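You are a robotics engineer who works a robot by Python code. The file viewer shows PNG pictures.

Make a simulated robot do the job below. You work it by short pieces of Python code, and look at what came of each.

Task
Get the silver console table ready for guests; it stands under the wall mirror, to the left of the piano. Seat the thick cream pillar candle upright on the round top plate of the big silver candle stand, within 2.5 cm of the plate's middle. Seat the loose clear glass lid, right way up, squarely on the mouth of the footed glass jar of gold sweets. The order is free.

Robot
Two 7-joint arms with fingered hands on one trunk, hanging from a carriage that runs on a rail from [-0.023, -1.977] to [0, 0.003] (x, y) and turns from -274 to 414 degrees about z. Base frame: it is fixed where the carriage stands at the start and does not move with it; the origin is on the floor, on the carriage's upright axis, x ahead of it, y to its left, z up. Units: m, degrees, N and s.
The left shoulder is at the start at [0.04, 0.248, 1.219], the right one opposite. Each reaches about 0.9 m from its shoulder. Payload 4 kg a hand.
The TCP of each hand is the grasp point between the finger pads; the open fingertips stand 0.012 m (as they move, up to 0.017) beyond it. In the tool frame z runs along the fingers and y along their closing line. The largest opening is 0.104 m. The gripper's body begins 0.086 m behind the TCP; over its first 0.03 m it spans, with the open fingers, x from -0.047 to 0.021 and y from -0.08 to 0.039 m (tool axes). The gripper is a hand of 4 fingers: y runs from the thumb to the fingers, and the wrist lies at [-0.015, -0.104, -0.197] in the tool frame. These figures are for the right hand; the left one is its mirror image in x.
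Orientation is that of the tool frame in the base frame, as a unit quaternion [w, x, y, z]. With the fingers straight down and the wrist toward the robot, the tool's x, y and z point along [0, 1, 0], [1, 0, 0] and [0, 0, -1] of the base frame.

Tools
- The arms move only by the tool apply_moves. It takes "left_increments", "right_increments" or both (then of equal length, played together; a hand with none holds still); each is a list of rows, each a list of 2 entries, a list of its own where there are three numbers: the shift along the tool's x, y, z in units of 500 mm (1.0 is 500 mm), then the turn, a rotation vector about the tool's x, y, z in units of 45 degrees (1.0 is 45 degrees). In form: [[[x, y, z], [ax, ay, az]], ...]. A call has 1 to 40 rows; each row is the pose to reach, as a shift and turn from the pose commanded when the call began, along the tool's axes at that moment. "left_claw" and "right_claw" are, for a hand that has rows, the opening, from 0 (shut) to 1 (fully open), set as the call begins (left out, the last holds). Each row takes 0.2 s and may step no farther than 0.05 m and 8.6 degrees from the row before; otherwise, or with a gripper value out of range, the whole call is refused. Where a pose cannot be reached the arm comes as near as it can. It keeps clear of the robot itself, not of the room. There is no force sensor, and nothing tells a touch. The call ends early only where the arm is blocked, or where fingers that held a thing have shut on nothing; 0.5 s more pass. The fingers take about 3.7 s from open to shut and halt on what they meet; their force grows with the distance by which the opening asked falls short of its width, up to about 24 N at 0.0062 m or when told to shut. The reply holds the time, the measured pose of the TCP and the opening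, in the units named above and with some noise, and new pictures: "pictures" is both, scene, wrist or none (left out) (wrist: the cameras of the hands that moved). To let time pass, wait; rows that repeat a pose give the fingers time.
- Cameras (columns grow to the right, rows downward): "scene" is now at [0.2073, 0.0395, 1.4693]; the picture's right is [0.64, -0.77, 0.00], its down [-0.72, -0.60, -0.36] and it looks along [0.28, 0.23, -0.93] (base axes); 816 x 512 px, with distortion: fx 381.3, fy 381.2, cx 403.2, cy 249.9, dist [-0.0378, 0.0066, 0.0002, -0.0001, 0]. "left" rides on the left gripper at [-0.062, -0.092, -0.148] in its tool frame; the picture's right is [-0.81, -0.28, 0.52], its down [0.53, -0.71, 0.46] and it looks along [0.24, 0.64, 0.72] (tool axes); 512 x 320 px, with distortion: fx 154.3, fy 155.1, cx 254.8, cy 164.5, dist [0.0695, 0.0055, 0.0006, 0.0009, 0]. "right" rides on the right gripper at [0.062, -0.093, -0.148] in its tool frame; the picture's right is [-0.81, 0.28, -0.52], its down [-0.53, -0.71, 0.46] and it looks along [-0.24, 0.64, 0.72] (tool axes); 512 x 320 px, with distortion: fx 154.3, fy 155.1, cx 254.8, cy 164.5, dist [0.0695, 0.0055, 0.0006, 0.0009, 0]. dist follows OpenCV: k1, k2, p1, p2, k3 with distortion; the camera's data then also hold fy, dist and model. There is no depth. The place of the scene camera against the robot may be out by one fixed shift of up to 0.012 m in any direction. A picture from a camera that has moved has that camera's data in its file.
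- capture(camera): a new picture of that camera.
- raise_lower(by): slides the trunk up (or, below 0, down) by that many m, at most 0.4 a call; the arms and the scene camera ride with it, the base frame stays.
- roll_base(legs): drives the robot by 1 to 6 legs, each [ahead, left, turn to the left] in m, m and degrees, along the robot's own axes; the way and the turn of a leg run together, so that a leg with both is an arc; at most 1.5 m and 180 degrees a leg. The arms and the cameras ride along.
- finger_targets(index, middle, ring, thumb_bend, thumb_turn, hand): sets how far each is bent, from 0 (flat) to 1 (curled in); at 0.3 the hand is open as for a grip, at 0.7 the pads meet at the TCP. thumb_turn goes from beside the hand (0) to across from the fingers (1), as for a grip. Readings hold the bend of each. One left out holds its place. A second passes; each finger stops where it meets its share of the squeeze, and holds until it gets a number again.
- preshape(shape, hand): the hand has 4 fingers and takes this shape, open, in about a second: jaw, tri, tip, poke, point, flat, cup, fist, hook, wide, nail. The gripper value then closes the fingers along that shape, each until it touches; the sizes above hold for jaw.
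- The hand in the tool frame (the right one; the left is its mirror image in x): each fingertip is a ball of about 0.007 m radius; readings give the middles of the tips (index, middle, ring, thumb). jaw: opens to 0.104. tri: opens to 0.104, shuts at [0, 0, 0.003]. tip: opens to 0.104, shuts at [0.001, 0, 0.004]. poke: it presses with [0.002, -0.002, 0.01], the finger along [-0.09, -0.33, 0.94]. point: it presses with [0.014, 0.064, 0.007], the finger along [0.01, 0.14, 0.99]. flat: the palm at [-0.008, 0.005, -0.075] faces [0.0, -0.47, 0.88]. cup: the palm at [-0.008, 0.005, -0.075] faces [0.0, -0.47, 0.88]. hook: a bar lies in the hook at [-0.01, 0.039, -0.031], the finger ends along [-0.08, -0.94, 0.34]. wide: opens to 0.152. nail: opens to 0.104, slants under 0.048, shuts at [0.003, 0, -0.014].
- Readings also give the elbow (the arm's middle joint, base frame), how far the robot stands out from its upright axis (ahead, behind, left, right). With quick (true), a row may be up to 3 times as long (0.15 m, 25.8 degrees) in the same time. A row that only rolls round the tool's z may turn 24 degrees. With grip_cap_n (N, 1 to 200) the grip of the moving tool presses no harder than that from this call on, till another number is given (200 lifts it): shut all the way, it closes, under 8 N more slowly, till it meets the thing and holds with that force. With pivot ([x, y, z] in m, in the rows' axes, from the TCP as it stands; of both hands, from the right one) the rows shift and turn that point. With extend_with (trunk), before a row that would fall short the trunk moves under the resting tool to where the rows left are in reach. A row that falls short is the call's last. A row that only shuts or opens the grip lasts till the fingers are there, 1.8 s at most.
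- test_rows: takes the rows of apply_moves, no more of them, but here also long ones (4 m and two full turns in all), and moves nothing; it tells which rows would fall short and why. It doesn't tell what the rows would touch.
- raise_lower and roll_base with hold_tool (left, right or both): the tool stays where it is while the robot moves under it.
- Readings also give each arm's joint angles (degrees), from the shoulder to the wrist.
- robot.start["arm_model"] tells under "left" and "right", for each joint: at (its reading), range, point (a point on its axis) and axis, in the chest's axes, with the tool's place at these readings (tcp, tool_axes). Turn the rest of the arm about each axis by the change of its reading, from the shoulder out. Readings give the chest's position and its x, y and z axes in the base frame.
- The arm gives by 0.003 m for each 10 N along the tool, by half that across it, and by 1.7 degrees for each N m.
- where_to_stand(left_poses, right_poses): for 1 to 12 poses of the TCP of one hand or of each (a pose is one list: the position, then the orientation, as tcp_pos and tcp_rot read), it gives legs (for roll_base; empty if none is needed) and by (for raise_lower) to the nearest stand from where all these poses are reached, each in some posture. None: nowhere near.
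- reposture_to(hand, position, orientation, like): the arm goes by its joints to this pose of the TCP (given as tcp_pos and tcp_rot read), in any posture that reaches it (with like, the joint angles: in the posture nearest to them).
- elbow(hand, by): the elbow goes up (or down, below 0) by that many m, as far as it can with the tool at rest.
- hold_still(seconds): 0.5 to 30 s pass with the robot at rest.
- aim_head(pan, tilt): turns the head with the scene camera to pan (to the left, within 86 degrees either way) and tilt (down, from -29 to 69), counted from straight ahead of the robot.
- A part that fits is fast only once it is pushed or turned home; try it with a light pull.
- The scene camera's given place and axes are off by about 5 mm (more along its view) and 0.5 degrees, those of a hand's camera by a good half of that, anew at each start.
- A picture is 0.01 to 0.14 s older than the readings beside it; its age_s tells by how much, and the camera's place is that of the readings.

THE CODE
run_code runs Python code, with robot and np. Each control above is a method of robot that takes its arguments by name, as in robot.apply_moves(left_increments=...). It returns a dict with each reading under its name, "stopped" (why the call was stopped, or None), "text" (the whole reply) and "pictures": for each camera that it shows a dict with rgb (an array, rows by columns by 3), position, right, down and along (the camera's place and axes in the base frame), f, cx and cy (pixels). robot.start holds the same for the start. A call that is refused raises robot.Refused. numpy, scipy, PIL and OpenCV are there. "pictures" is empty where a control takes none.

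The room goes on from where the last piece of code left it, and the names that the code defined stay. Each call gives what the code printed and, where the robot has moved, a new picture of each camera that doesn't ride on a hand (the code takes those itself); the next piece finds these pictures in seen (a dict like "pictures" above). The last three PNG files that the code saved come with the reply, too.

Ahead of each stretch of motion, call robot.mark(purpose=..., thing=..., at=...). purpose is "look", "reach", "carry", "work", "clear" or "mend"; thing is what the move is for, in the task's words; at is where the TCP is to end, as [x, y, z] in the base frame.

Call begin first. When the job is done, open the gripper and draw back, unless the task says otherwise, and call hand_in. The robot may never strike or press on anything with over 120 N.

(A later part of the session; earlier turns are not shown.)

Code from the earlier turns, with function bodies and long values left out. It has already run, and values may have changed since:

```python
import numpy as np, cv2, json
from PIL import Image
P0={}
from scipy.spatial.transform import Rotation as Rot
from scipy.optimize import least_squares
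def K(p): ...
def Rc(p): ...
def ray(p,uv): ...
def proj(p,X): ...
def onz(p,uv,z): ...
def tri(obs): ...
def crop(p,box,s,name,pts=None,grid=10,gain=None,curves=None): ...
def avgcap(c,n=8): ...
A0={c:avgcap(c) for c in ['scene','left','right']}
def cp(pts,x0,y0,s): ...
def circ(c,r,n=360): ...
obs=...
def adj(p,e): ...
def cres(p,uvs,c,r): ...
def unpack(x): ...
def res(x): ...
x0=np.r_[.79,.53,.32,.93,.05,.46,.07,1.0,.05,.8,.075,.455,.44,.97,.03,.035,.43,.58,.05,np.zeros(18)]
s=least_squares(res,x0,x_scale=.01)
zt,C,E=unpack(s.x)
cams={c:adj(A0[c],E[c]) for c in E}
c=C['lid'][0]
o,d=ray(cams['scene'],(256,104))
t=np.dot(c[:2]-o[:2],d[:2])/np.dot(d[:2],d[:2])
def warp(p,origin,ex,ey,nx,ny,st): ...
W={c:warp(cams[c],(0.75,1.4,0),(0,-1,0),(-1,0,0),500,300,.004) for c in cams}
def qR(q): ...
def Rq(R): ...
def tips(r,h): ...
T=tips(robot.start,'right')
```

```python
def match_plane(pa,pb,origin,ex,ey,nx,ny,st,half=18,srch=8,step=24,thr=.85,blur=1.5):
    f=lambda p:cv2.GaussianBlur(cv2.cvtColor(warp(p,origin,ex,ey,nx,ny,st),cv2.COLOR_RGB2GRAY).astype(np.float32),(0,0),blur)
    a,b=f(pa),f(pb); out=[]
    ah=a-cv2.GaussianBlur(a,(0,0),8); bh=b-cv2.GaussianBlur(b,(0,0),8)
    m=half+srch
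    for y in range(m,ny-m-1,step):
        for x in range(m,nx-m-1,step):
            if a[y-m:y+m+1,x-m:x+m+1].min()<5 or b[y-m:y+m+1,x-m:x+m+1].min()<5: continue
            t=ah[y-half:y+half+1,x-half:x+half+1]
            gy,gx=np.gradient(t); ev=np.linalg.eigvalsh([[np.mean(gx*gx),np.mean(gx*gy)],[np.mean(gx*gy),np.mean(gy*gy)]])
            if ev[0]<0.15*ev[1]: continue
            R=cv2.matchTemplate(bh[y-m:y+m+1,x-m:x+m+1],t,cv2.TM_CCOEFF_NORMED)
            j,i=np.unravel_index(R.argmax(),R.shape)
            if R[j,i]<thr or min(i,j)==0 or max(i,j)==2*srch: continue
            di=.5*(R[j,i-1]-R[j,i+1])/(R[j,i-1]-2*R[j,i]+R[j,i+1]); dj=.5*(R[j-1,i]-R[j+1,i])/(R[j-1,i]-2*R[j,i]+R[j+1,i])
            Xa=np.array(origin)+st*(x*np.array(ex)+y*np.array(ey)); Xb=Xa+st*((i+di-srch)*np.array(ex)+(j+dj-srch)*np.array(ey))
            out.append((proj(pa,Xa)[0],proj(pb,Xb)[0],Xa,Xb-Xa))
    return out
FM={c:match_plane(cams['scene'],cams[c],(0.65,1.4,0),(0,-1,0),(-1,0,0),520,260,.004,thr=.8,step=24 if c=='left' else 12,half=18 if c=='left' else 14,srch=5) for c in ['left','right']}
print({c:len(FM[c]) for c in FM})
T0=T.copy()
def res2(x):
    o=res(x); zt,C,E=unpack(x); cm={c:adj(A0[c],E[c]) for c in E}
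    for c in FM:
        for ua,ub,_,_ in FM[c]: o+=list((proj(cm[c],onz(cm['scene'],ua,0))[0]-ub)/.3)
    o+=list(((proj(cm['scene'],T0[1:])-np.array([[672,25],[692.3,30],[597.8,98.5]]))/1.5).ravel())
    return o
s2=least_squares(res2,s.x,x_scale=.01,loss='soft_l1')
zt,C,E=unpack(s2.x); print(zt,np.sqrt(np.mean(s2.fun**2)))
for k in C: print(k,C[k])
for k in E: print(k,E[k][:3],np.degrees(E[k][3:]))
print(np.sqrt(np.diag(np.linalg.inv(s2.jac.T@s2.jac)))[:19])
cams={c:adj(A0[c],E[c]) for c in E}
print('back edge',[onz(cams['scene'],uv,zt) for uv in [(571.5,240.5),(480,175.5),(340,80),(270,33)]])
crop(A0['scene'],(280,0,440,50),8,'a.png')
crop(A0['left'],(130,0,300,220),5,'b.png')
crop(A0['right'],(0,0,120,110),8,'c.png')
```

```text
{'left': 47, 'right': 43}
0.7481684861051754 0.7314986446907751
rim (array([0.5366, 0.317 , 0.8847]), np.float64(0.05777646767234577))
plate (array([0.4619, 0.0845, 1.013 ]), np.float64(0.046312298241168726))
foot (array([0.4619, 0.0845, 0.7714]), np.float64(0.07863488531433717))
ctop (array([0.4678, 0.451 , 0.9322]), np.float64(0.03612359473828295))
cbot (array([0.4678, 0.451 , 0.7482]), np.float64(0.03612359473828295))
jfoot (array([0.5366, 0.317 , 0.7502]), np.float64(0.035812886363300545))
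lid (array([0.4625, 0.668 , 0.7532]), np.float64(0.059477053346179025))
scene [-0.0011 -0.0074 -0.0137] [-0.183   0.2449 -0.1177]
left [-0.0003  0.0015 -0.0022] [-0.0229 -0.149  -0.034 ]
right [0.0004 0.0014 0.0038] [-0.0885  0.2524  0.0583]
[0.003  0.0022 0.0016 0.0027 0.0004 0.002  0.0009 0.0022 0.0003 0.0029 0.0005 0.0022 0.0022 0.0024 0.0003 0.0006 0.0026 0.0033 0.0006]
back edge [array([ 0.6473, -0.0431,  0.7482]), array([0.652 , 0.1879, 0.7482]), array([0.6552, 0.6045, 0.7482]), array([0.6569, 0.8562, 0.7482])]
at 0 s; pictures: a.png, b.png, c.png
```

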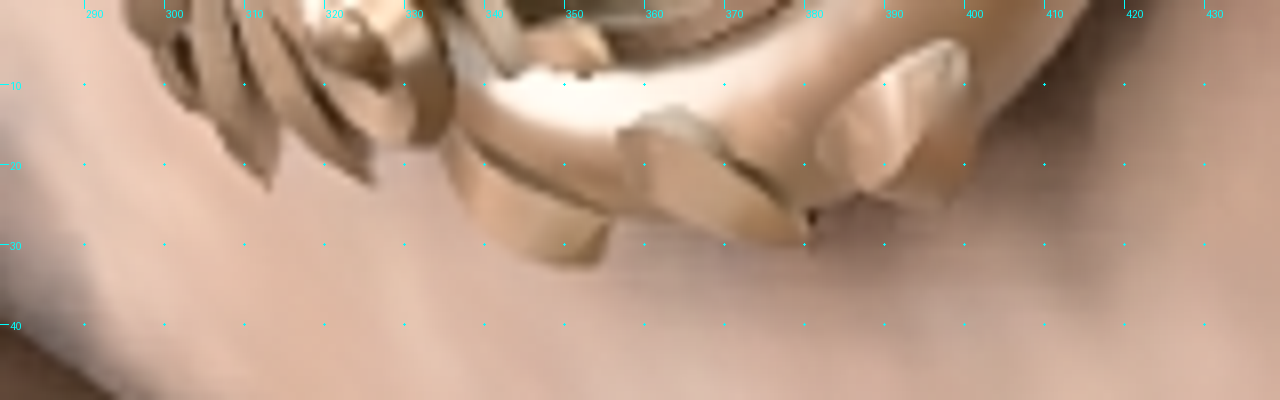

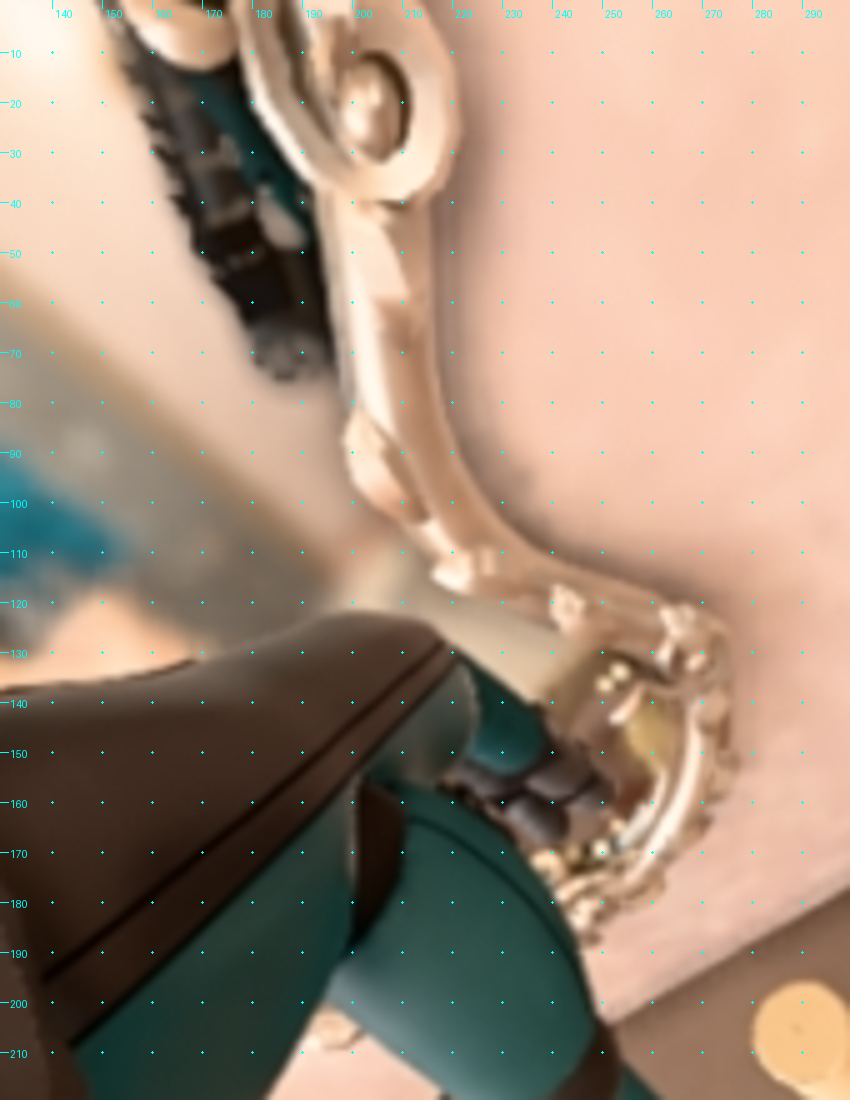

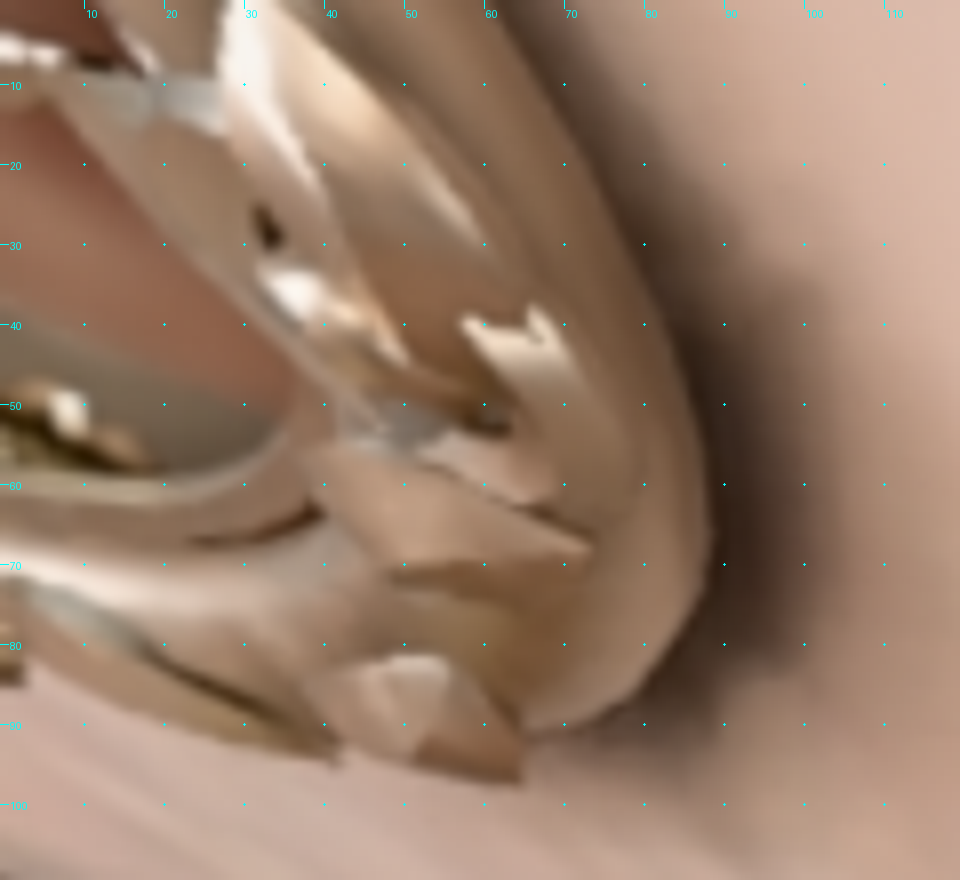

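```python
from scipy.spatial.transform import Slerp
print('mirror leaf',tri([(cams['scene'],(380.5,29.5)),(cams['right'],(42,94.5))]),tri([(cams['scene'],(398,5.5)),(cams['right'],(54,82.5))]))
print('piano corner',tri([(cams['scene'],(613.5,424.5)),(cams['right'],(245.5,276))]))
print('frames',[onz(cams['scene'],uv,zt) for uv in [(268,69.5),(222,60),(207,35)]])
R0=qR([0,0.70710678,0.70710678,0])
def yawR(y,pitch=0): return Rot.from_euler('z',y,degrees=True)*Rot.from_euler('y',-pitch,degrees=True)*R0
last=robot.start
cmd={h:(np.array(last[h+'_tcp_pos']),R0) for h in ['left','right']}
def bez(ctrl,n=400):
    from math import comb
    c=np.array(ctrl,float); k=len(c)-1; t=np.linspace(0,1,n)[:,None]
    return sum(comb(k,i)*t**i*(1-t)**(k-i)*c[i] for i in range(k+1))
def path(start,ctrl,R1,n,rot=(0,1),ramp=(.3,.4)):
    p0,Ra=start; B=bez([p0]+list(ctrl)); L=np.r_[0,np.cumsum(np.linalg.norm(np.diff(B,axis=0),axis=1))]+np.linspace(0,1e-9,len(B))
    t=(np.arange(n)+.5)/n; v=np.sin(np.pi/2*np.minimum(1,np.minimum(t/ramp[0],(1-t)/ramp[1]))); u=np.cumsum(v)/v.sum()
    sl=Slerp([0,1],Rot.concatenate([Ra,R1]))
    return [(np.array([np.interp(a*L[-1],L,B[:,k]) for k in range(3)]),sl(np.clip((a-rot[0])/(rot[1]-rot[0]),0,1))) for a in u]
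def rows(h,poses):
    p0,Ra=cmd[h]
    return [[(Ra.inv().apply(p-p0)/.5).tolist(),(np.degrees((Ra.inv()*R).as_rotvec())/45).tolist()] for p,R in poses]
def show(r):
    for k in ['t','stopped','left_tcp_pos','left_tcp_rot','left_opening','left_bend','left_fingertips','left_joint angles','left_elbow','right_tcp_pos','right_tcp_rot','chest position']: print(k,r.get(k))
def go(left=None,right=None,**kw):
    global last
    a={}
    if left: a['left_increments']=rows('left',left)
    if right: a['right_increments']=rows('right',right)
    r=robot.apply_moves(**a,**kw); last=r
    if r['stopped']: print('STOPPED',r['text'])
    for h,ps in (('left',left),('right',right)):
        if ps: cmd[h]=ps[-1] if not r['stopped'] else (np.array(r[h+'_tcp_pos']),qR(r[h+'_tcp_rot']))
    show(r); return r
mount={}
for h in ['left','right']:
    Rt=qR(robot.start[h+'_tcp_rot']); mount[h]=(Rt.inv().apply(A0[h]['position']-np.array(robot.start[h+'_tcp_pos'])),Rt.as_matrix().T@Rc(A0[h]))
def handcam(h,p,R):
    q=dict(A0[h]); q['position']=p+R.apply(mount[h][0]); q['right'],q['down'],q['along']=(R.as_matrix()@mount[h][1]).T; return q
for p,R in [((.36,-.2,1.0),yawR(45)),((.36,-.17,1.0),yawR(45,15)),((.38,-.15,1.02),yawR(40,20)),((.38,-.15,1.02),yawR(30,30)),((.38,-.15,1.05),yawR(55,20))]:
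    q=handcam('right',np.array(p),R); print(q['position'],proj(q,[C['plate'][0],C['plate'][0]+[0,0,.18],C['rim'][0],C['lid'][0]]).round().tolist())
tl=[(np.array([.468,.447,1.0]),R0),(np.array([.468,.447,.905]),R0),(np.array([.45,.40,1.15]),R0),(np.array([.462,.08,1.22]),yawR(-30)),(np.array([.462,.08,1.17]),yawR(-30)),(np.array([.462,.08,1.26]),yawR(-30)),(np.array([.4625,.668,.9]),R0),(np.array([.4625,.668,.8]),R0),(np.array([.537,.317,.96]),R0)]
tr=[(np.array([.38,-.15,1.02]),yawR(40,20))]*len(tl)
print(robot.test_rows(left_increments=rows('left',tl),right_increments=rows('right',tr))['text'])
```

```text
mirror leaf (array([0.6286, 0.4343, 0.9898]), [array([-0.2, -0.3]), array([0.4, 0.2])]) (array([0.6241, 0.3908, 1.0567]), [array([-0.4, -0.7]), array([1. , 0.7])])
piano corner (array([ 0.6013, -0.6047,  0.0094]), [array([1.3, 0.2]), array([-0.5,  0.1])])
frames [array([0.5676, 0.7661, 0.7482]), array([0.5162, 0.8809, 0.7482]), array([0.5486, 0.9809, 0.7482])]
[ 0.2513 -0.2212  1.1477] [[243.0, 45.0], [328.0, -166.0], [218.0, 44.0], [161.0, 6.0]]
[ 0.2265 -0.216   1.1189] [[234.0, 87.0], [292.0, -25.0], [205.0, 87.0], [148.0, 59.0]]
[ 0.2355 -0.1905  1.1274] [[213.0, 100.0], [265.0, -6.0], [181.0, 98.0], [113.0, 66.0]]
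[ 0.2163 -0.1731  1.102 ] [[185.0, 105.0], [234.0, 4.0], [138.0, 104.0], [23.0, 63.0]]
[ 0.2509 -0.2265  1.1574] [[232.0, 125.0], [280.0, 48.0], [212.0, 122.0], [171.0, 98.0]]
right hand would fall short: row 1, 2, 3, 4, 5, 6, 7, 8, 9 (row 1: joint 4 at its end (1 is at the shoulder); short by 0.093 m and 12.0 degrees; the last pose is in reach with the trunk moved by 0.1 m; with extend_with the robot looks for a place from which the rows are in reach)
left fingertips at the last pose, as now bent (base frame): [[0.595, 0.31, 0.957], [0.596, 0.327, 0.956], [0.597, 0.344, 0.96], [0.478, 0.316, 0.958]]
right fingertips at the last pose, as now bent (base frame): [[0.419, -0.11, 1.037], [0.431, -0.122, 1.036], [0.441, -0.136, 1.04], [0.339, -0.186, 0.998]]
at 0 s; pictures: scene
```

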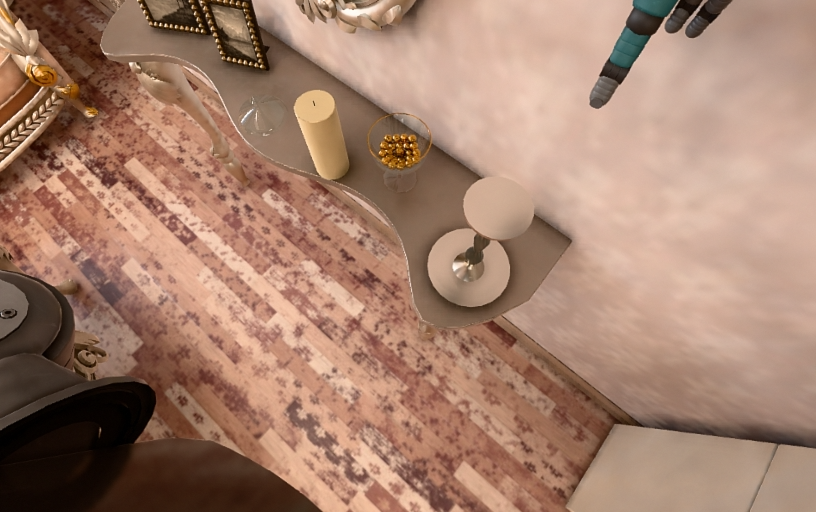

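```python
n=16
G=np.array([0.4678,0.446,0.905])
L=path(cmd['left'],[(0.44,0.44,1.2),(G[0],G[1],1.12),(G[0],G[1],1.03),G],R0,n,ramp=(.25,.55))
Rr=path(cmd['right'],[(0.46,-0.15,1.2),(0.39,-0.15,0.95)],yawR(55,12),n)
print(np.array([p for p,_ in L]))
t=robot.test_rows(left_increments=rows('left',L),right_increments=rows('right',Rr))['text']; print(t)
if 'fall short' not in t:
    robot.mark(purpose='reach',thing='thick cream pillar candle',at=G.tolist())
    go(L,Rr)
    A1={c:avgcap(c,4) for c in ['scene','left','right']}; r1=last
    Image.fromarray(np.vstack([A1['left']['rgb'],A1['right']['rgb']])).resize((1024,1280),Image.LANCZOS).save('a.png')
```

```text
[[0.3432 0.402  1.3165]
 [0.3567 0.4072 1.2996]
 [0.3762 0.4147 1.2738]
 [0.3977 0.4227 1.2421]
 [0.4176 0.4298 1.2082]
 [0.4345 0.4357 1.1725]
 [0.4478 0.44   1.1351]
 [0.4572 0.443  1.0965]
 [0.4629 0.4447 1.0581]
 [0.4658 0.4455 1.0216]
 [0.4671 0.4458 0.9885]
 [0.4676 0.446  0.9597]
 [0.4678 0.446  0.9364]
 [0.4678 0.446  0.9191]
 [0.4678 0.446  0.9086]
 [0.4678 0.446  0.905 ]]
every row is in reach
left fingertips at the last pose, as now bent (base frame): [[0.526, 0.439, 0.902], [0.527, 0.456, 0.901], [0.528, 0.473, 0.905], [0.409, 0.445, 0.903]]
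right fingertips at the last pose, as now bent (base frame): [[0.419, -0.1, 0.959], [0.433, -0.109, 0.958], [0.447, -0.119, 0.962], [0.358, -0.197, 0.935]]
t 3.7
stopped None
left_tcp_pos [0.4678, 0.4449, 0.9043]
left_tcp_rot [0.001, 0.707, 0.707, 0.0]
left_opening 0.1037
left_bend [0.3, 0.3, 0.3, 0.3, 0.97]
left_fingertips [[-0.0063, 0.0585, 0.0033], [0.0112, 0.0589, 0.0043], [0.0279, 0.0596, 0.0005], [0.0002, -0.0589, 0.0025]]
left_joint angles [33.7, 94.6, -55.1, 117.5, 58.4, -37.7, 41.0]
left_elbow [0.0557, 0.5733, 1.2265]
right_tcp_pos [0.3916, -0.1506, 0.9503]
right_tcp_rot [0.031, 0.3, 0.948, 0.099]
chest position [0.0002, -0.0014, 1.2193]
at 4 s; pictures: scene, a.png
```

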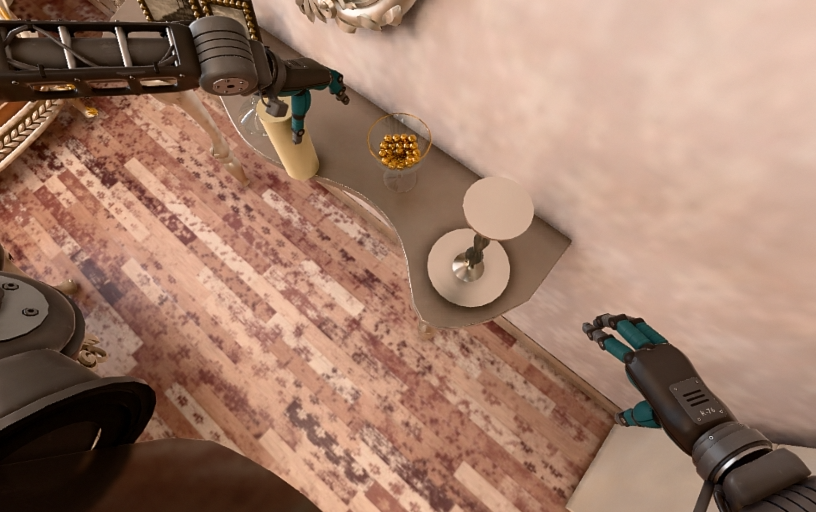

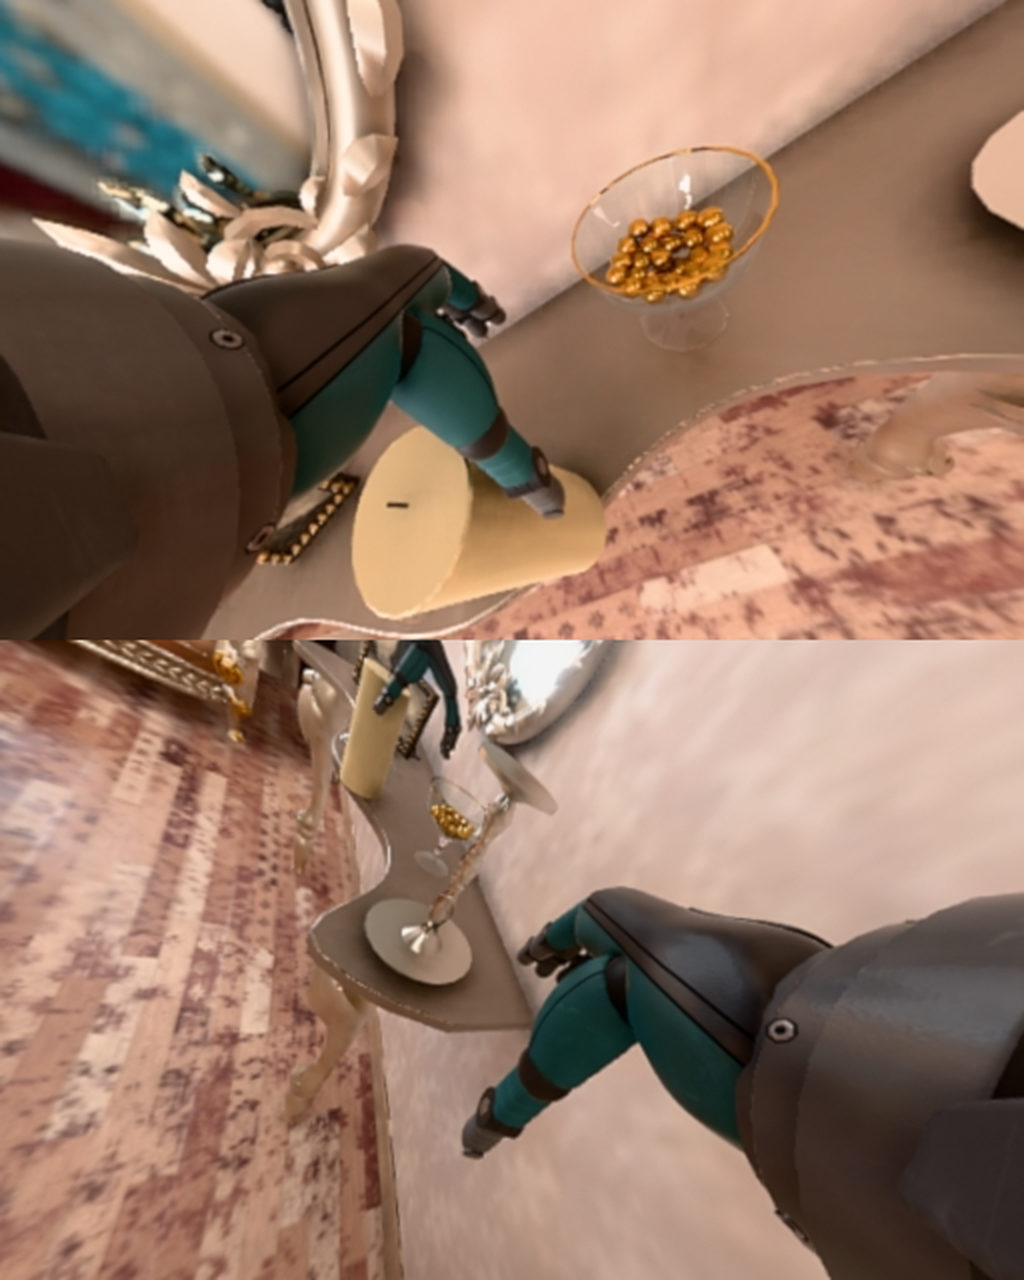

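```python
crop(A1['scene'],(215,60,365,195),8,'a.png')
crop(A1['left'],(165,200,315,320),8,'b.png')
crop(A1['right'],(140,0,290,200),6,'c.png')
print({c:A1[c]['position'] for c in A1})
```

```text
{'scene': array([0.2073, 0.0394, 1.4694]), 'left': array([0.3771, 0.3825, 1.0529]), 'right': array([ 0.2704, -0.214 ,  1.0772])}
at 4 s; pictures: a.png, b.png, c.png
```

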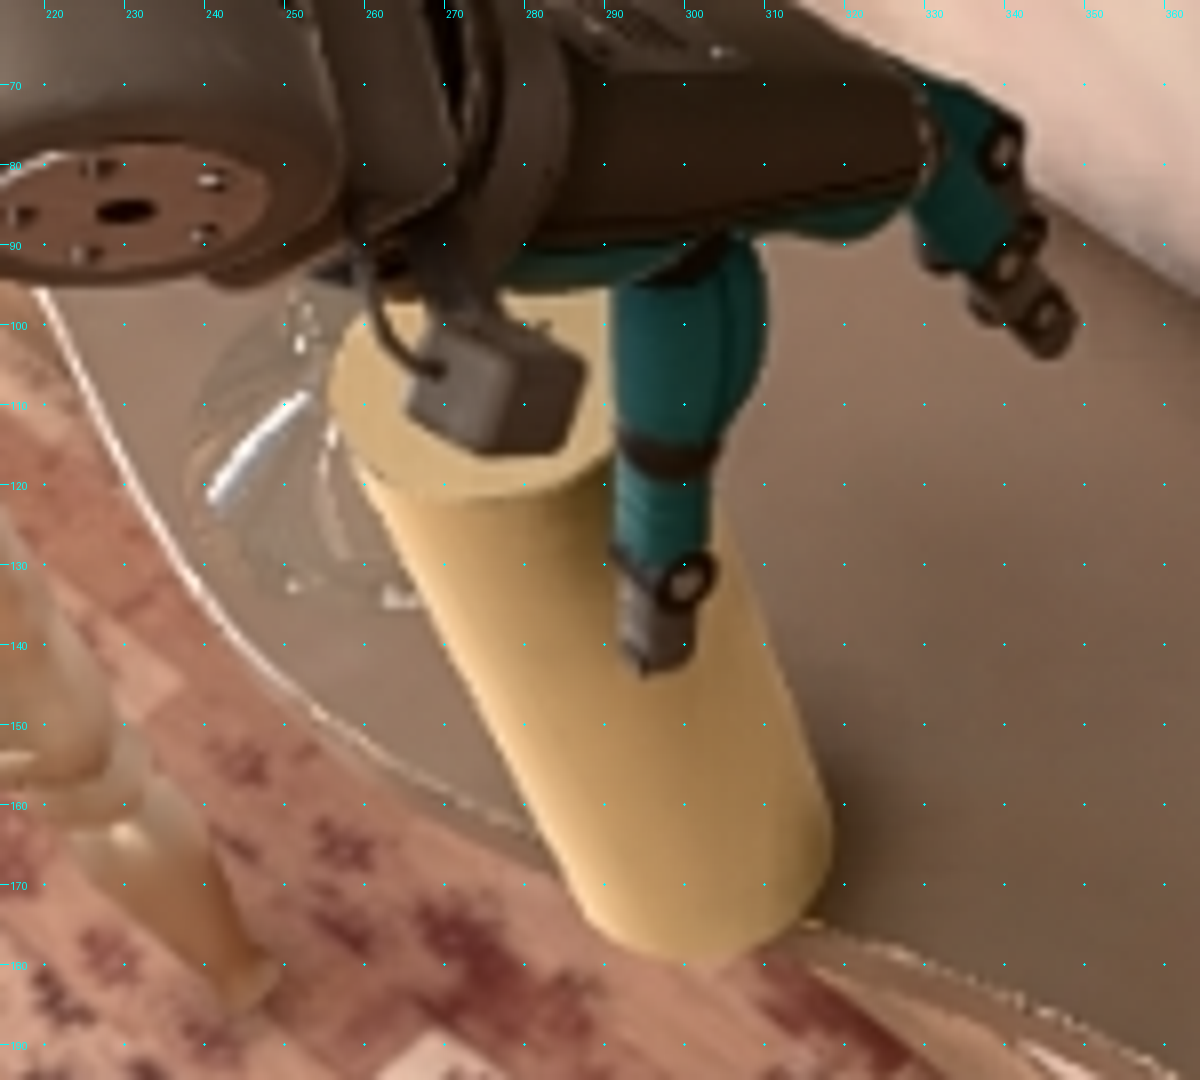

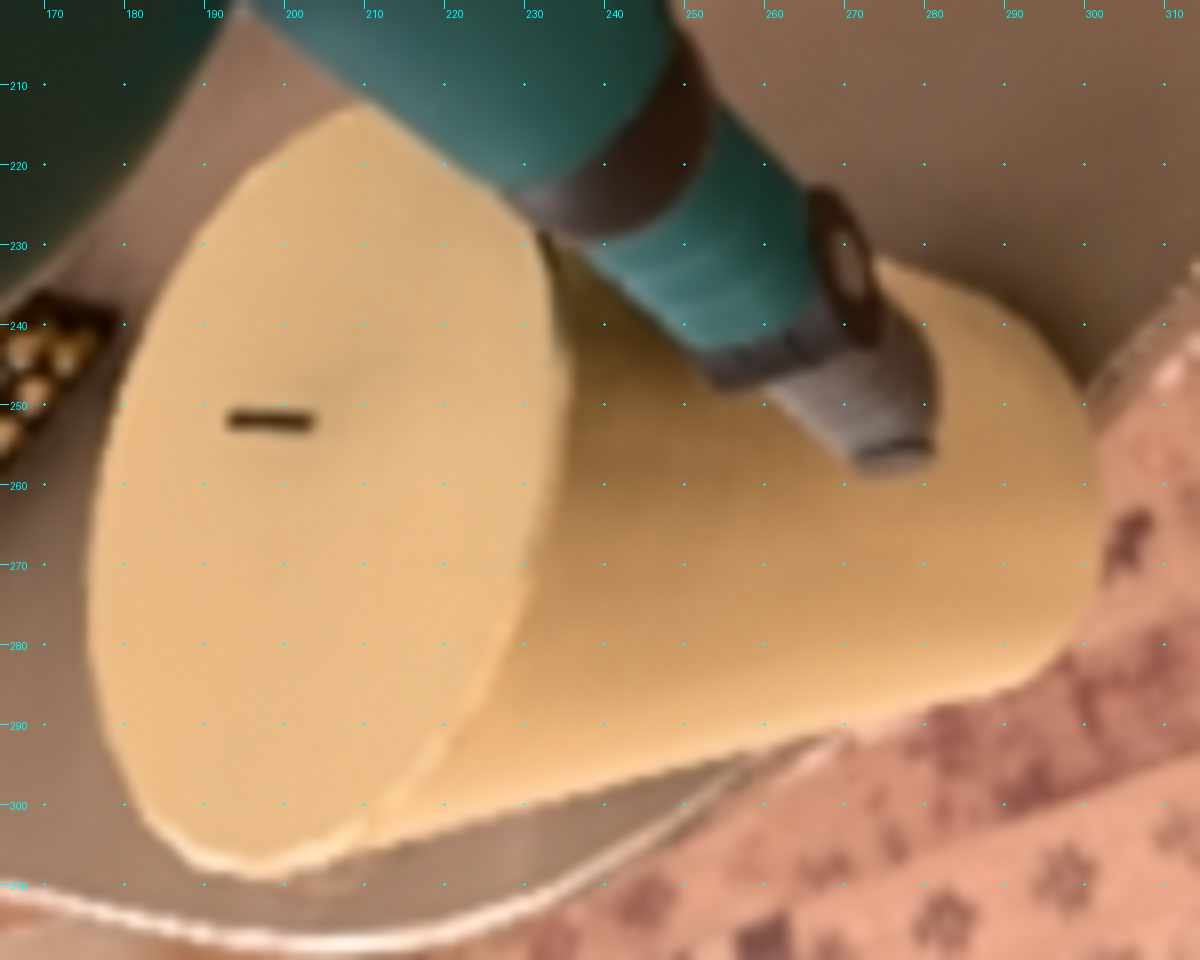

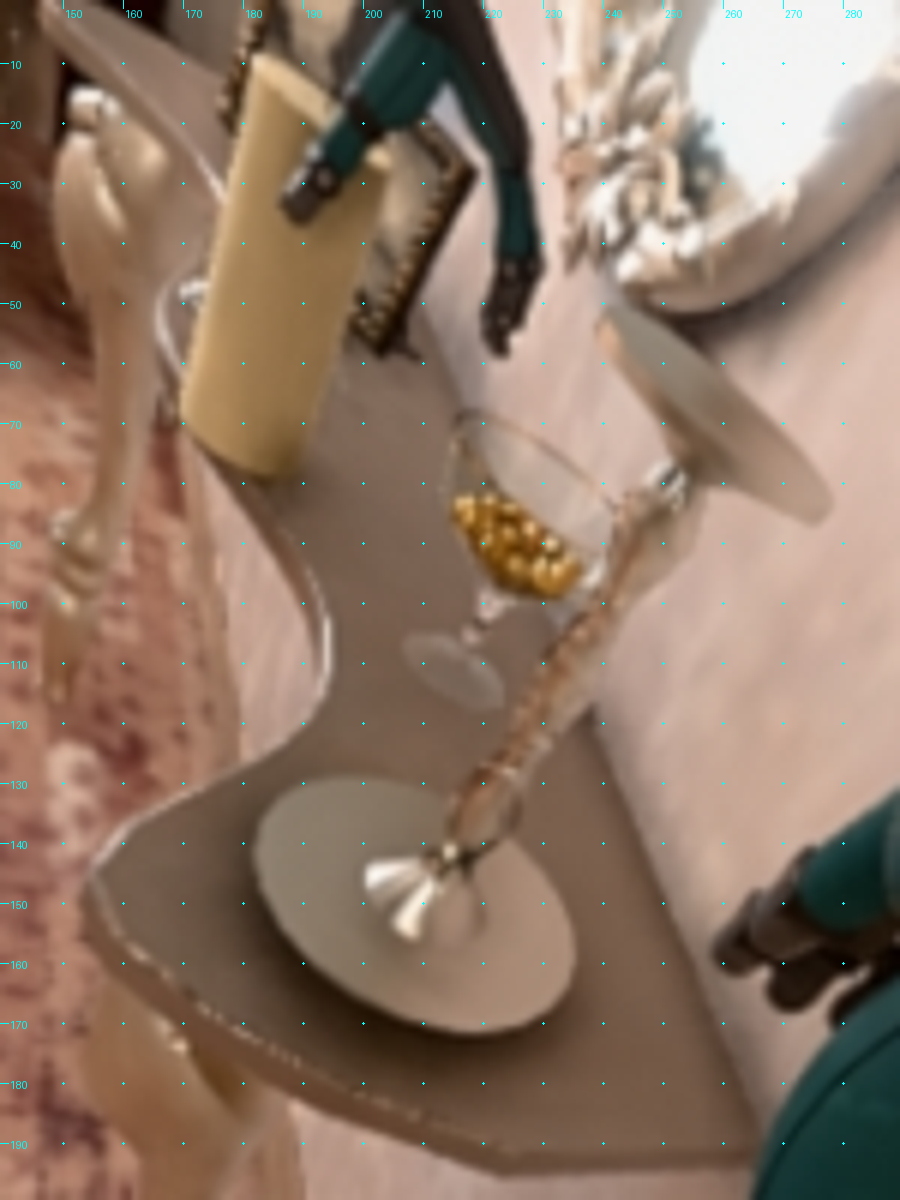

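```python
def gold_pts(p,c,r,n=48,w=5,thr=12):
    a=p['rgb'].astype(np.float32); g=(a[...,0]*.3+a[...,1]*.7-a[...,2]); out=[]
    uv=proj(p,circ(c,r,n))
    for i in range(n):
        t=uv[(i+1)%n]-uv[i-1]; nn=np.array([-t[1],t[0]])/np.linalg.norm(t); s_=np.arange(-w,w+.01,.25)
        q=(uv[i]+s_[:,None]*nn).astype(np.float32); v=cv2.remap(g,q[None,:,0],q[None,:,1],cv2.INTER_CUBIC)[0]
        k=v.argmax(); b=max(v[0],v[-1])
        if v[k]-b<thr or v[k]-b<.6*(v[k]-v.min()): continue
        ww=np.clip(v-(b+v[k])/2,0,None)
        if np.ptp(s_[ww>0])>4.5: continue
        out.append(uv[i]+nn*(ww@s_)/ww.sum())
    return np.array(out)
V={('scene',0):A0['scene'],('left',0):A0['left'],('right',0):A0['right'],('scene',1):A1['scene'],('left',1):A1['left'],('right',1):A1['right']}
OB=[(k,(c,0),uv) for k,l in obs.items() for c,uv in l]
g1=gold_pts(adj(A1['left'],E['left']),*C['rim'],n=32)
OB+=[('rim',('left',1),g1),
 ('ctop2',('left',1),cp([(360,102),(260,165),(190,250),(130,370),(95,500),(88,620),(110,740),(160,835),(255,878),(370,825),(460,720),(525,590),(565,440),(560,320)],165,200,8)),
 ('cbot2',('left',1),cp([(1010,308),(1065,365),(1098,440),(1110,520),(1095,600),(1050,665)],165,200,8)),
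 ('ctop2',('scene',1),cp([(328,395),(345,335),(420,490),(490,497),(560,485),(605,460)],215,60,8)),
 ('cbot2',('scene',1),cp([(595,920),(640,952),(700,962),(770,940),(815,895),(833,840)],215,60,8)),
 ('foot',('right',1),cp([(255,850),(275,800),(340,775),(420,786),(545,865),(576,945),(550,1010),(480,1033),(390,1012),(300,945)],140,0,6)),
 ('plate',('right',1),cp([(615,305),(690,343),(760,400),(810,455),(832,502),(650,385),(720,455),(785,503)],140,0,6)),
 ('rim',('right',1),cp([(455,425),(470,412),(520,428),(570,465),(600,495)],140,0,6)),
 ('jfoot',('right',1),cp([(405,645),(425,634),(490,665),(503,695),(480,707),(430,685)],140,0,6))]
def adjc(p,e):  # error in the camera's own frame
    R=Rc(p); return adj(p,np.r_[R@e[:3],R@e[3:6]])
names=['zt','jx','jy','jz','jr','px','py','pz','pr','fz','fr','cx','cy','cz','cr','jfr','lx','ly','lr','tx','ty','bx','by']
par=dict(zip(names,list(s2.x[:19])+[.425,.5,.425,.5]))
def circles(P):
    a=np.array
    return {'rim':(a([P['jx'],P['jy'],P['jz']]),P['jr']),'plate':(a([P['px'],P['py'],P['pz']]),P['pr']),'foot':(a([P['px'],P['py'],P['fz']]),P['fr']),
     'ctop':(a([P['cx'],P['cy'],P['cz']]),P['cr']),'cbot':(a([P['cx'],P['cy'],P['zt']]),P['cr']),'jfoot':(a([P['jx'],P['jy'],P['zt']+.002]),P['jfr']),
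     'lid':(a([P['lx'],P['ly'],P['zt']+.005]),P['lr']),'ctop2':(a([P['tx'],P['ty'],P['cz']]),P['cr']),'cbot2':(a([P['bx'],P['by'],P['zt']]),P['cr'])}
TIPS=[(('scene',0),T0[1:],np.array([[672,25],[692.3,30],[597.8,98.5]]),1.5)]
extra=[]
def bundle():
    global par,CM,EM,C
    names=list(par); vk=[k for k in V if k[0]!='scene']; N=len(names)
    def un(x):
        P=dict(zip(names,x[:N])); EM={c:x[N+6*i:N+6*i+6] for i,c in enumerate(['scene','left','right'])}
        EV={k:x[N+18+6*i:N+24+6*i] for i,k in enumerate(vk)}
        return P,EM,EV,{k:adjc(V[k],EM[k[0]]+EV.get(k,0)) for k in V}
    def f(x):
        P,EM,EV,cm=un(x); Cs=circles(P); o=[]
        for k,v,uv in OB: o+=list(np.array(cres(cm[v],uv,*Cs[k]))/.5)
        for c in FM:
            for ua,ub,_,_ in FM[c][::2]: o+=list((proj(cm[c,0],onz(cm['scene',0],ua,0))[0]-ub)/.3)
        for v,X,uv,sg in TIPS: o+=list(((proj(cm[v],X)-uv)/sg).ravel())
        for e in extra: o+=list(e(P,cm))
        o+=list(EM['scene'][:3]/[.007,.007,.01])+list(EM['scene'][3:]/np.radians(.4))
        for c in ['left','right']: o+=list(EM[c][:3]/[.002,.002,.003])+list(EM[c][3:]/np.radians(.25))
        for k in EV: o+=list(EV[k][:3]/.0005)+list(EV[k][3:]/np.radians(.08))
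        return o
    s=least_squares(f,np.r_[[par[n] for n in names],np.zeros(18+6*len(vk))],x_scale=.01,loss='soft_l1',max_nfev=25)
    par,EM,EV,CM=un(s.x); C=circles(par); sd=np.sqrt(np.diag(np.linalg.pinv(s.jac.T@s.jac)))
    print('rms',np.sqrt(np.mean(s.fun**2))); print({n:(round(float(par[n]),4),round(float(d),4)) for n,d in zip(names,sd)})
    for k in EM: print(k,EM[k][:3],np.degrees(EM[k][3:]))
bundle()
print('edge',[onz(CM['scene',0],uv,par['zt']) for uv in [(250,146),(275,160),(300,170),(330,179)]])
crop(A1['left'],(270,60,410,190),7,'a.png',pts=list(g1)+list(proj(CM['left',1],circ(*C['jfoot'],20))))
pnow=robot.capture(camera='left')['pictures']['left']
crop(pnow,(165,200,315,320),8,'b.png',pts=list(proj(CM['left',1],circ(*C['ctop2'],30)))+list(proj(CM['left',1],circ(*C['cbot2'],30))))
```

```text
rms 0.7336626715023109
{'zt': (0.7506, 0.0018), 'jx': (0.5357, 0.0018), 'jy': (0.3164, 0.001), 'jz': (0.8861, 0.0016), 'jr': (0.0572, 0.0002), 'px': (0.4603, 0.0015), 'py': (0.0844, 0.0008), 'pz': (1.0159, 0.0012), 'pr': (0.0461, 0.0002), 'fz': (0.7756, 0.0015), 'fr': (0.0783, 0.0003), 'cx': (0.467, 0.002), 'cy': (0.4496, 0.0013), 'cz': (0.9343, 0.0015), 'cr': (0.036, 0.0003), 'jfr': (0.0357, 0.0005), 'lx': (0.462, 0.0025), 'ly': (0.6661, 0.0021), 'lr': (0.0593, 0.0005), 'tx': (0.4254, 0.0021), 'ty': (0.5001, 0.0016), 'bx': (0.425, 0.0022), 'by': (0.4992, 0.0015)}
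scene [0.0046 0.0097 0.0107] [-0.3334  0.0319  0.1896]
left [ 0.0001  0.0017 -0.0014] [ 0.1904 -0.0448  0.0734]
right [-0.0001 -0.0012 -0.0027] [-0.275  -0.086  -0.1207]
edge [array([0.3864, 0.6269, 0.7506]), array([0.3966, 0.5561, 0.7506]), array([0.4135, 0.4951, 0.7506]), array([0.4385, 0.4291, 0.7506])]
at 4 s; pictures: a.png, b.png
```

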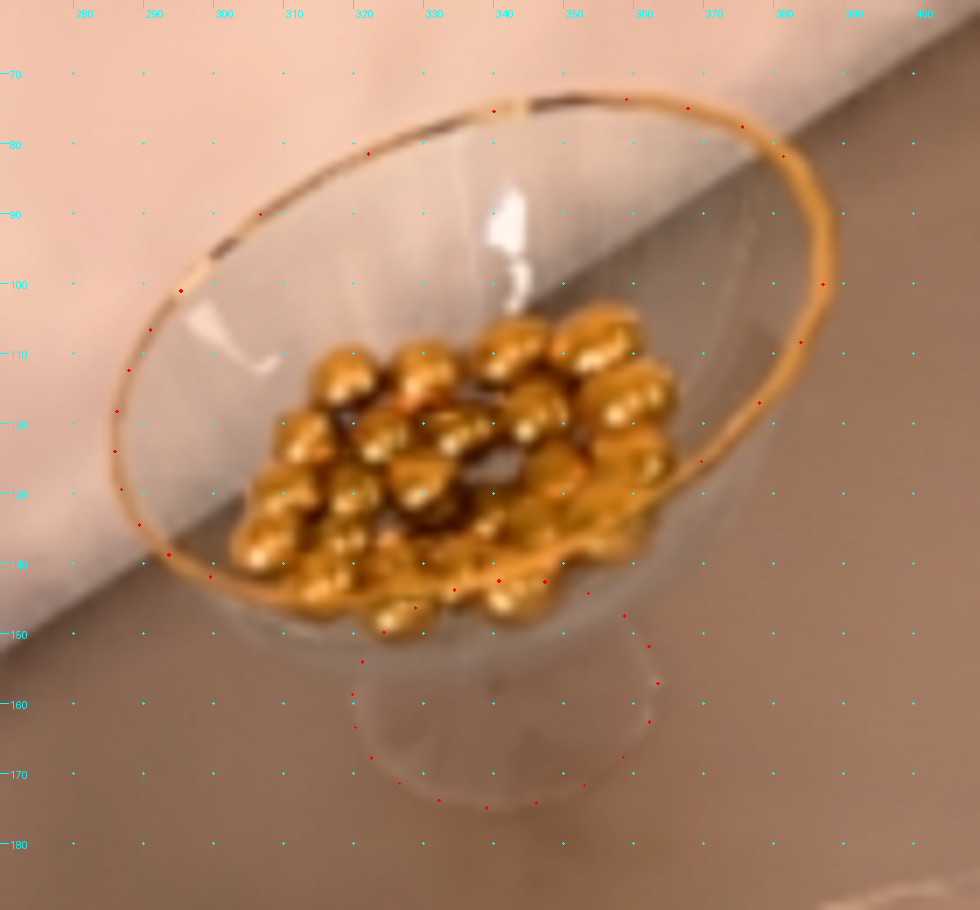

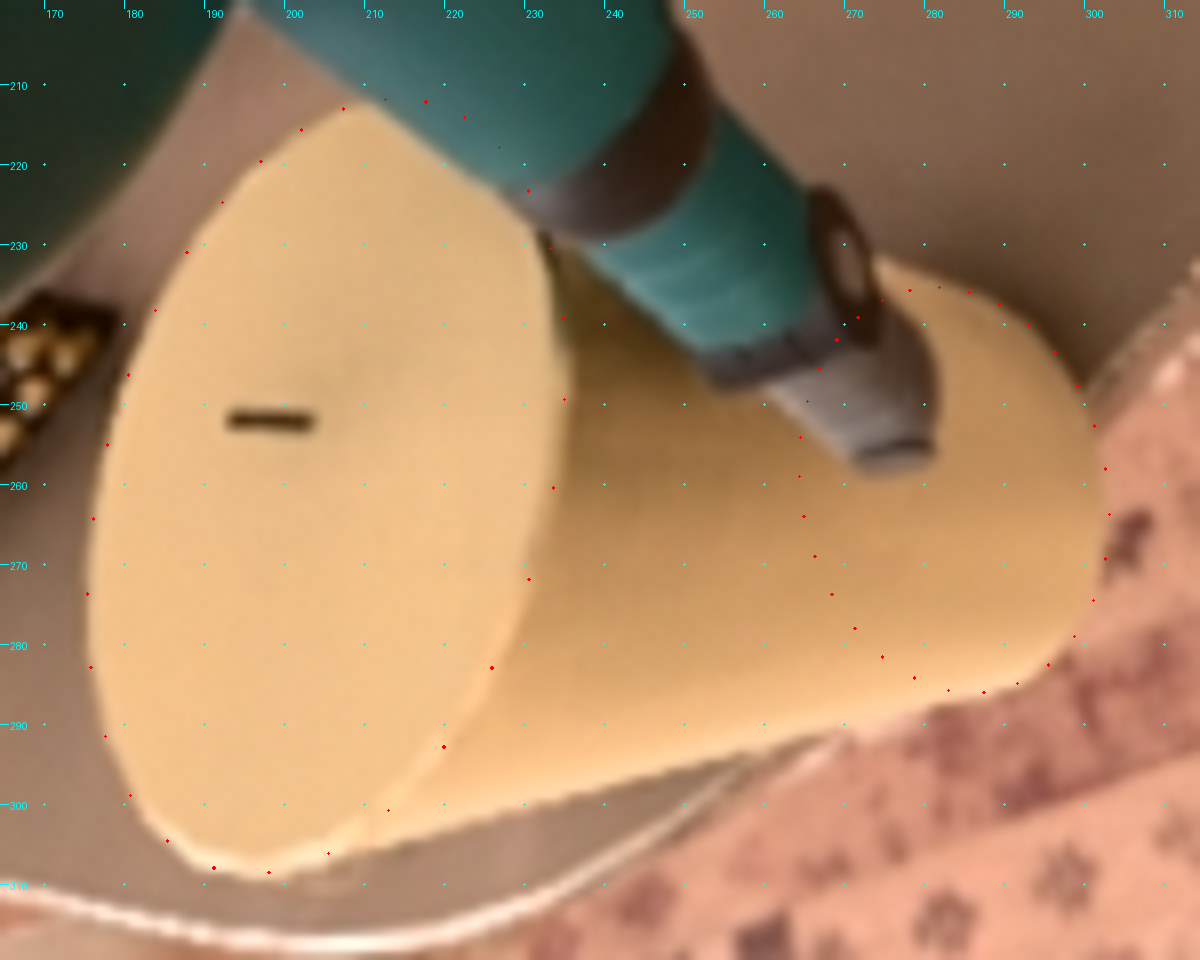

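```python
def planeview(p,origin,ex,ey,nx,ny,st,gr=.01,gain=1):
    a=warp(p,origin,ex,ey,nx,ny,st).astype(float)
    if gain!=1: a=(a-np.median(a,axis=(0,1)))*gain+128
    a=np.clip(a,0,255).astype(np.uint8); k=int(round(gr/st))
    for dy in (0,1):
        for dx in (0,1): a[dy::k,dx::k]=(0,255,255)
    for dy in (0,1,2):
        for dx in (0,1,2): a[dy::5*k,dx::5*k]=(255,0,0)
    return a
tp=np.array(r1['left_tcp_pos']); rp=np.array(robot.start['right_tcp_pos'])
ims=[planeview(CM[k],o+[-.1,0,.1],(1,0,0),(0,0,-1),600,420,1/3000) for k,o in [(('right',1),tp),(('scene',1),tp),(('left',1),tp),(('left',0),rp)]]
Image.fromarray(np.vstack([np.hstack(ims[:2]),np.hstack(ims[2:])])).save('a.png')
```

```text
at 4 s; pictures: a.png
```

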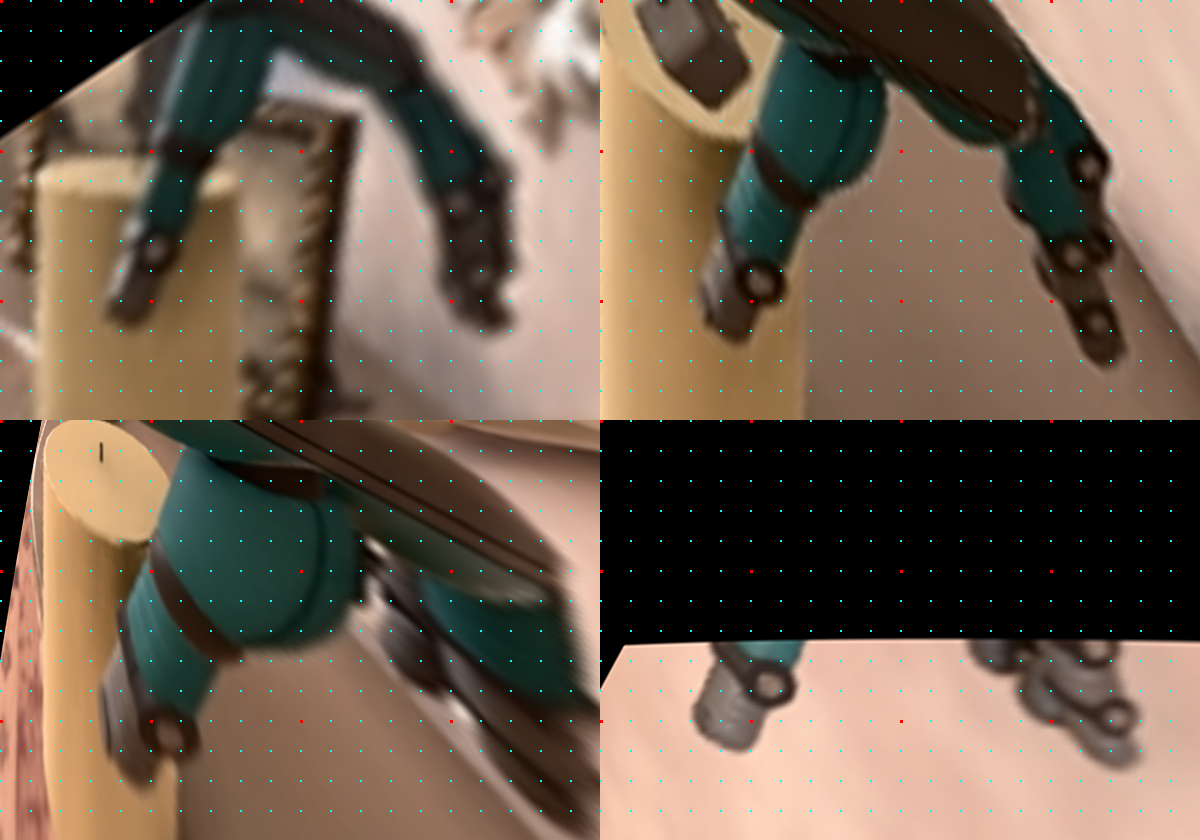

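```python
def seg(a,b,ra,rb,n=8): return [(np.array(a)+(np.array(b)-np.array(a))*t,ra+(rb-ra)*t) for t in np.linspace(0,1,n)]
TH=seg((0,-.059,.0025),(0,-.049,-.017),.008,.009)+seg((0,-.049,-.017),(0,-.038,-.048),.009,.0105)+seg((0,-.038,-.048),(0,-.027,-.075),.0105,.017)
FI=sum([seg((x,.059,.003),(x,.058,-.04),.007,.009) for x in (-.006,.011,.028)],[])
cc=np.array([par['tx'],par['ty']])
def clr(p,R,S,c=cc,top=par['cz'],r=.036):
    X=p+R.apply([s_[0] for s_ in S]); dr=np.linalg.norm(X[:,:2]-c,axis=1)-r; dz=X[:,2]-top
    d=np.where((dr>0)&(dz>0),np.hypot(dr,dz),np.maximum(dr,dz)); return (d-np.array([s_[1] for s_ in S])).min()
Rg=yawR(0,10); print(Rg.apply([0,0,1]))
G=np.array([cc[0]-0.0035,cc[1]-0.004,par['cz']-0.020])
L=path(cmd['left'],[(0.43,0.447,0.925),(0.416,0.47,0.94),(0.421,0.498,0.942),G],Rg,9,rot=(0.05,.8),ramp=(.25,.5))
print(clr(*cmd['left'],TH))
for p,R in L: print(p,round(clr(p,R,TH),4),round(clr(p,R,FI),4))
tl=L+[(np.array([.46,.47,1.05]),Rg),(np.array([.46,.25,1.22]),yawR(-20,10)),(np.array([.457,.082,1.22]),yawR(-30,10)),(np.array([.457,.082,1.178]),yawR(-30,10)),(np.array([.457,.082,1.26]),yawR(-30,10))]
print(robot.test_rows(left_increments=rows('left',tl))['text'])
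```

```text
[ 0.1736  0.     -0.9848]
0.008493632816389146
[0.4633 0.4462 0.9074] 0.0089 0.0551
[0.4521 0.4481 0.9138] 0.0106 0.0437
[0.4402 0.4531 0.9215] 0.0134 0.0313
[0.4302 0.4616 0.9286] 0.0155 0.0208
[0.4234 0.4739 0.9336] 0.0159 0.0143
[0.4209 0.4875 0.9326] 0.0132 0.0119
[0.4213 0.495  0.9243] 0.0097 0.0107
[0.4218 0.4962 0.9169] 0.0076 0.0096
[0.4219 0.4961 0.9143] 0.007 0.009
every row is in reach
left fingertips at the last pose, as now bent (base frame): [[0.504, 0.047, 1.267], [0.513, 0.062, 1.267], [0.522, 0.076, 1.271], [0.407, 0.11, 1.248]]
at 4 s; pictures: scene
```

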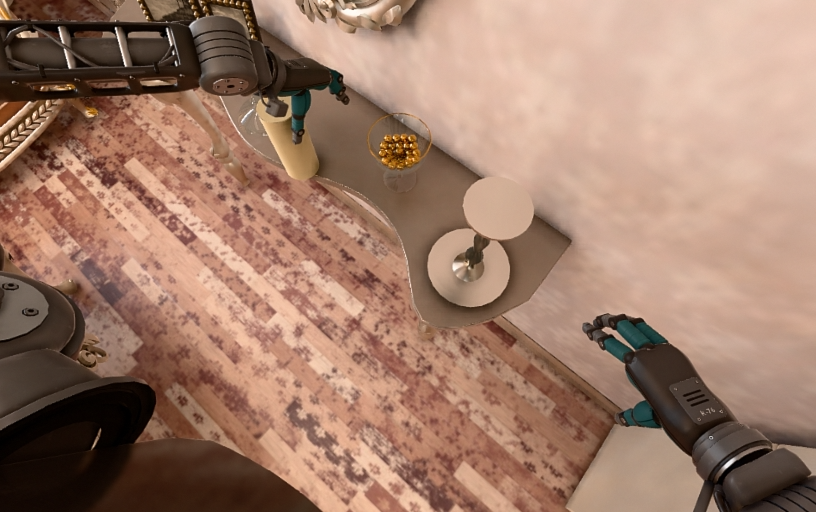

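```python
cmd['left']=(np.array([0.468,0.445,0.9047]),R0)
L=path(cmd['left'],[(0.43,0.445,0.925),(0.416,0.47,0.94),(0.421,0.498,0.942),G],Rg,9,rot=(0.05,.8),ramp=(.25,.5))
robot.mark(purpose='reach',thing='thick cream pillar candle',at=G.tolist())
go(L)
A2={c:avgcap(c,4) for c in ['scene','left','right']}; r2=last
c2={c:adjc(A2[c],EM[c]) for c in A2}
crop(A2['left'],(130,100,350,320),5,'a.png',pts=list(proj(c2['left'],circ(*C['ctop2'],30)))+list(proj(c2['left'],circ(*C['cbot2'],30))))
tp=np.array(r2['left_tcp_pos'])
Image.fromarray(np.hstack([planeview(c2[k],tp+[-.1,0,.1],(1,0,0),(0,0,-1),600,840,1/3000) for k in ['right','scene']])).save('b.png')
```

```text
t 5.8
stopped None
left_tcp_pos [0.4214, 0.4954, 0.9134]
left_tcp_rot [0.062, 0.705, 0.704, 0.06]
left_opening 0.1037
left_bend [0.3, 0.3, 0.3, 0.3, 0.97]
left_fingertips [[-0.0063, 0.0585, 0.0033], [0.0112, 0.0589, 0.0043], [0.0279, 0.0596, 0.0005], [0.0002, -0.0589, 0.0025]]
left_joint angles [39.8, 109.4, -72.0, 122.3, 38.0, -15.9, 59.1]
left_elbow [-0.0036, 0.5642, 1.2871]
right_tcp_pos [0.3911, -0.1506, 0.9502]
right_tcp_rot [0.031, 0.3, 0.948, 0.099]
chest position [0.0001, -0.0014, 1.2193]
at 6 s; pictures: scene, a.png, b.png
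```

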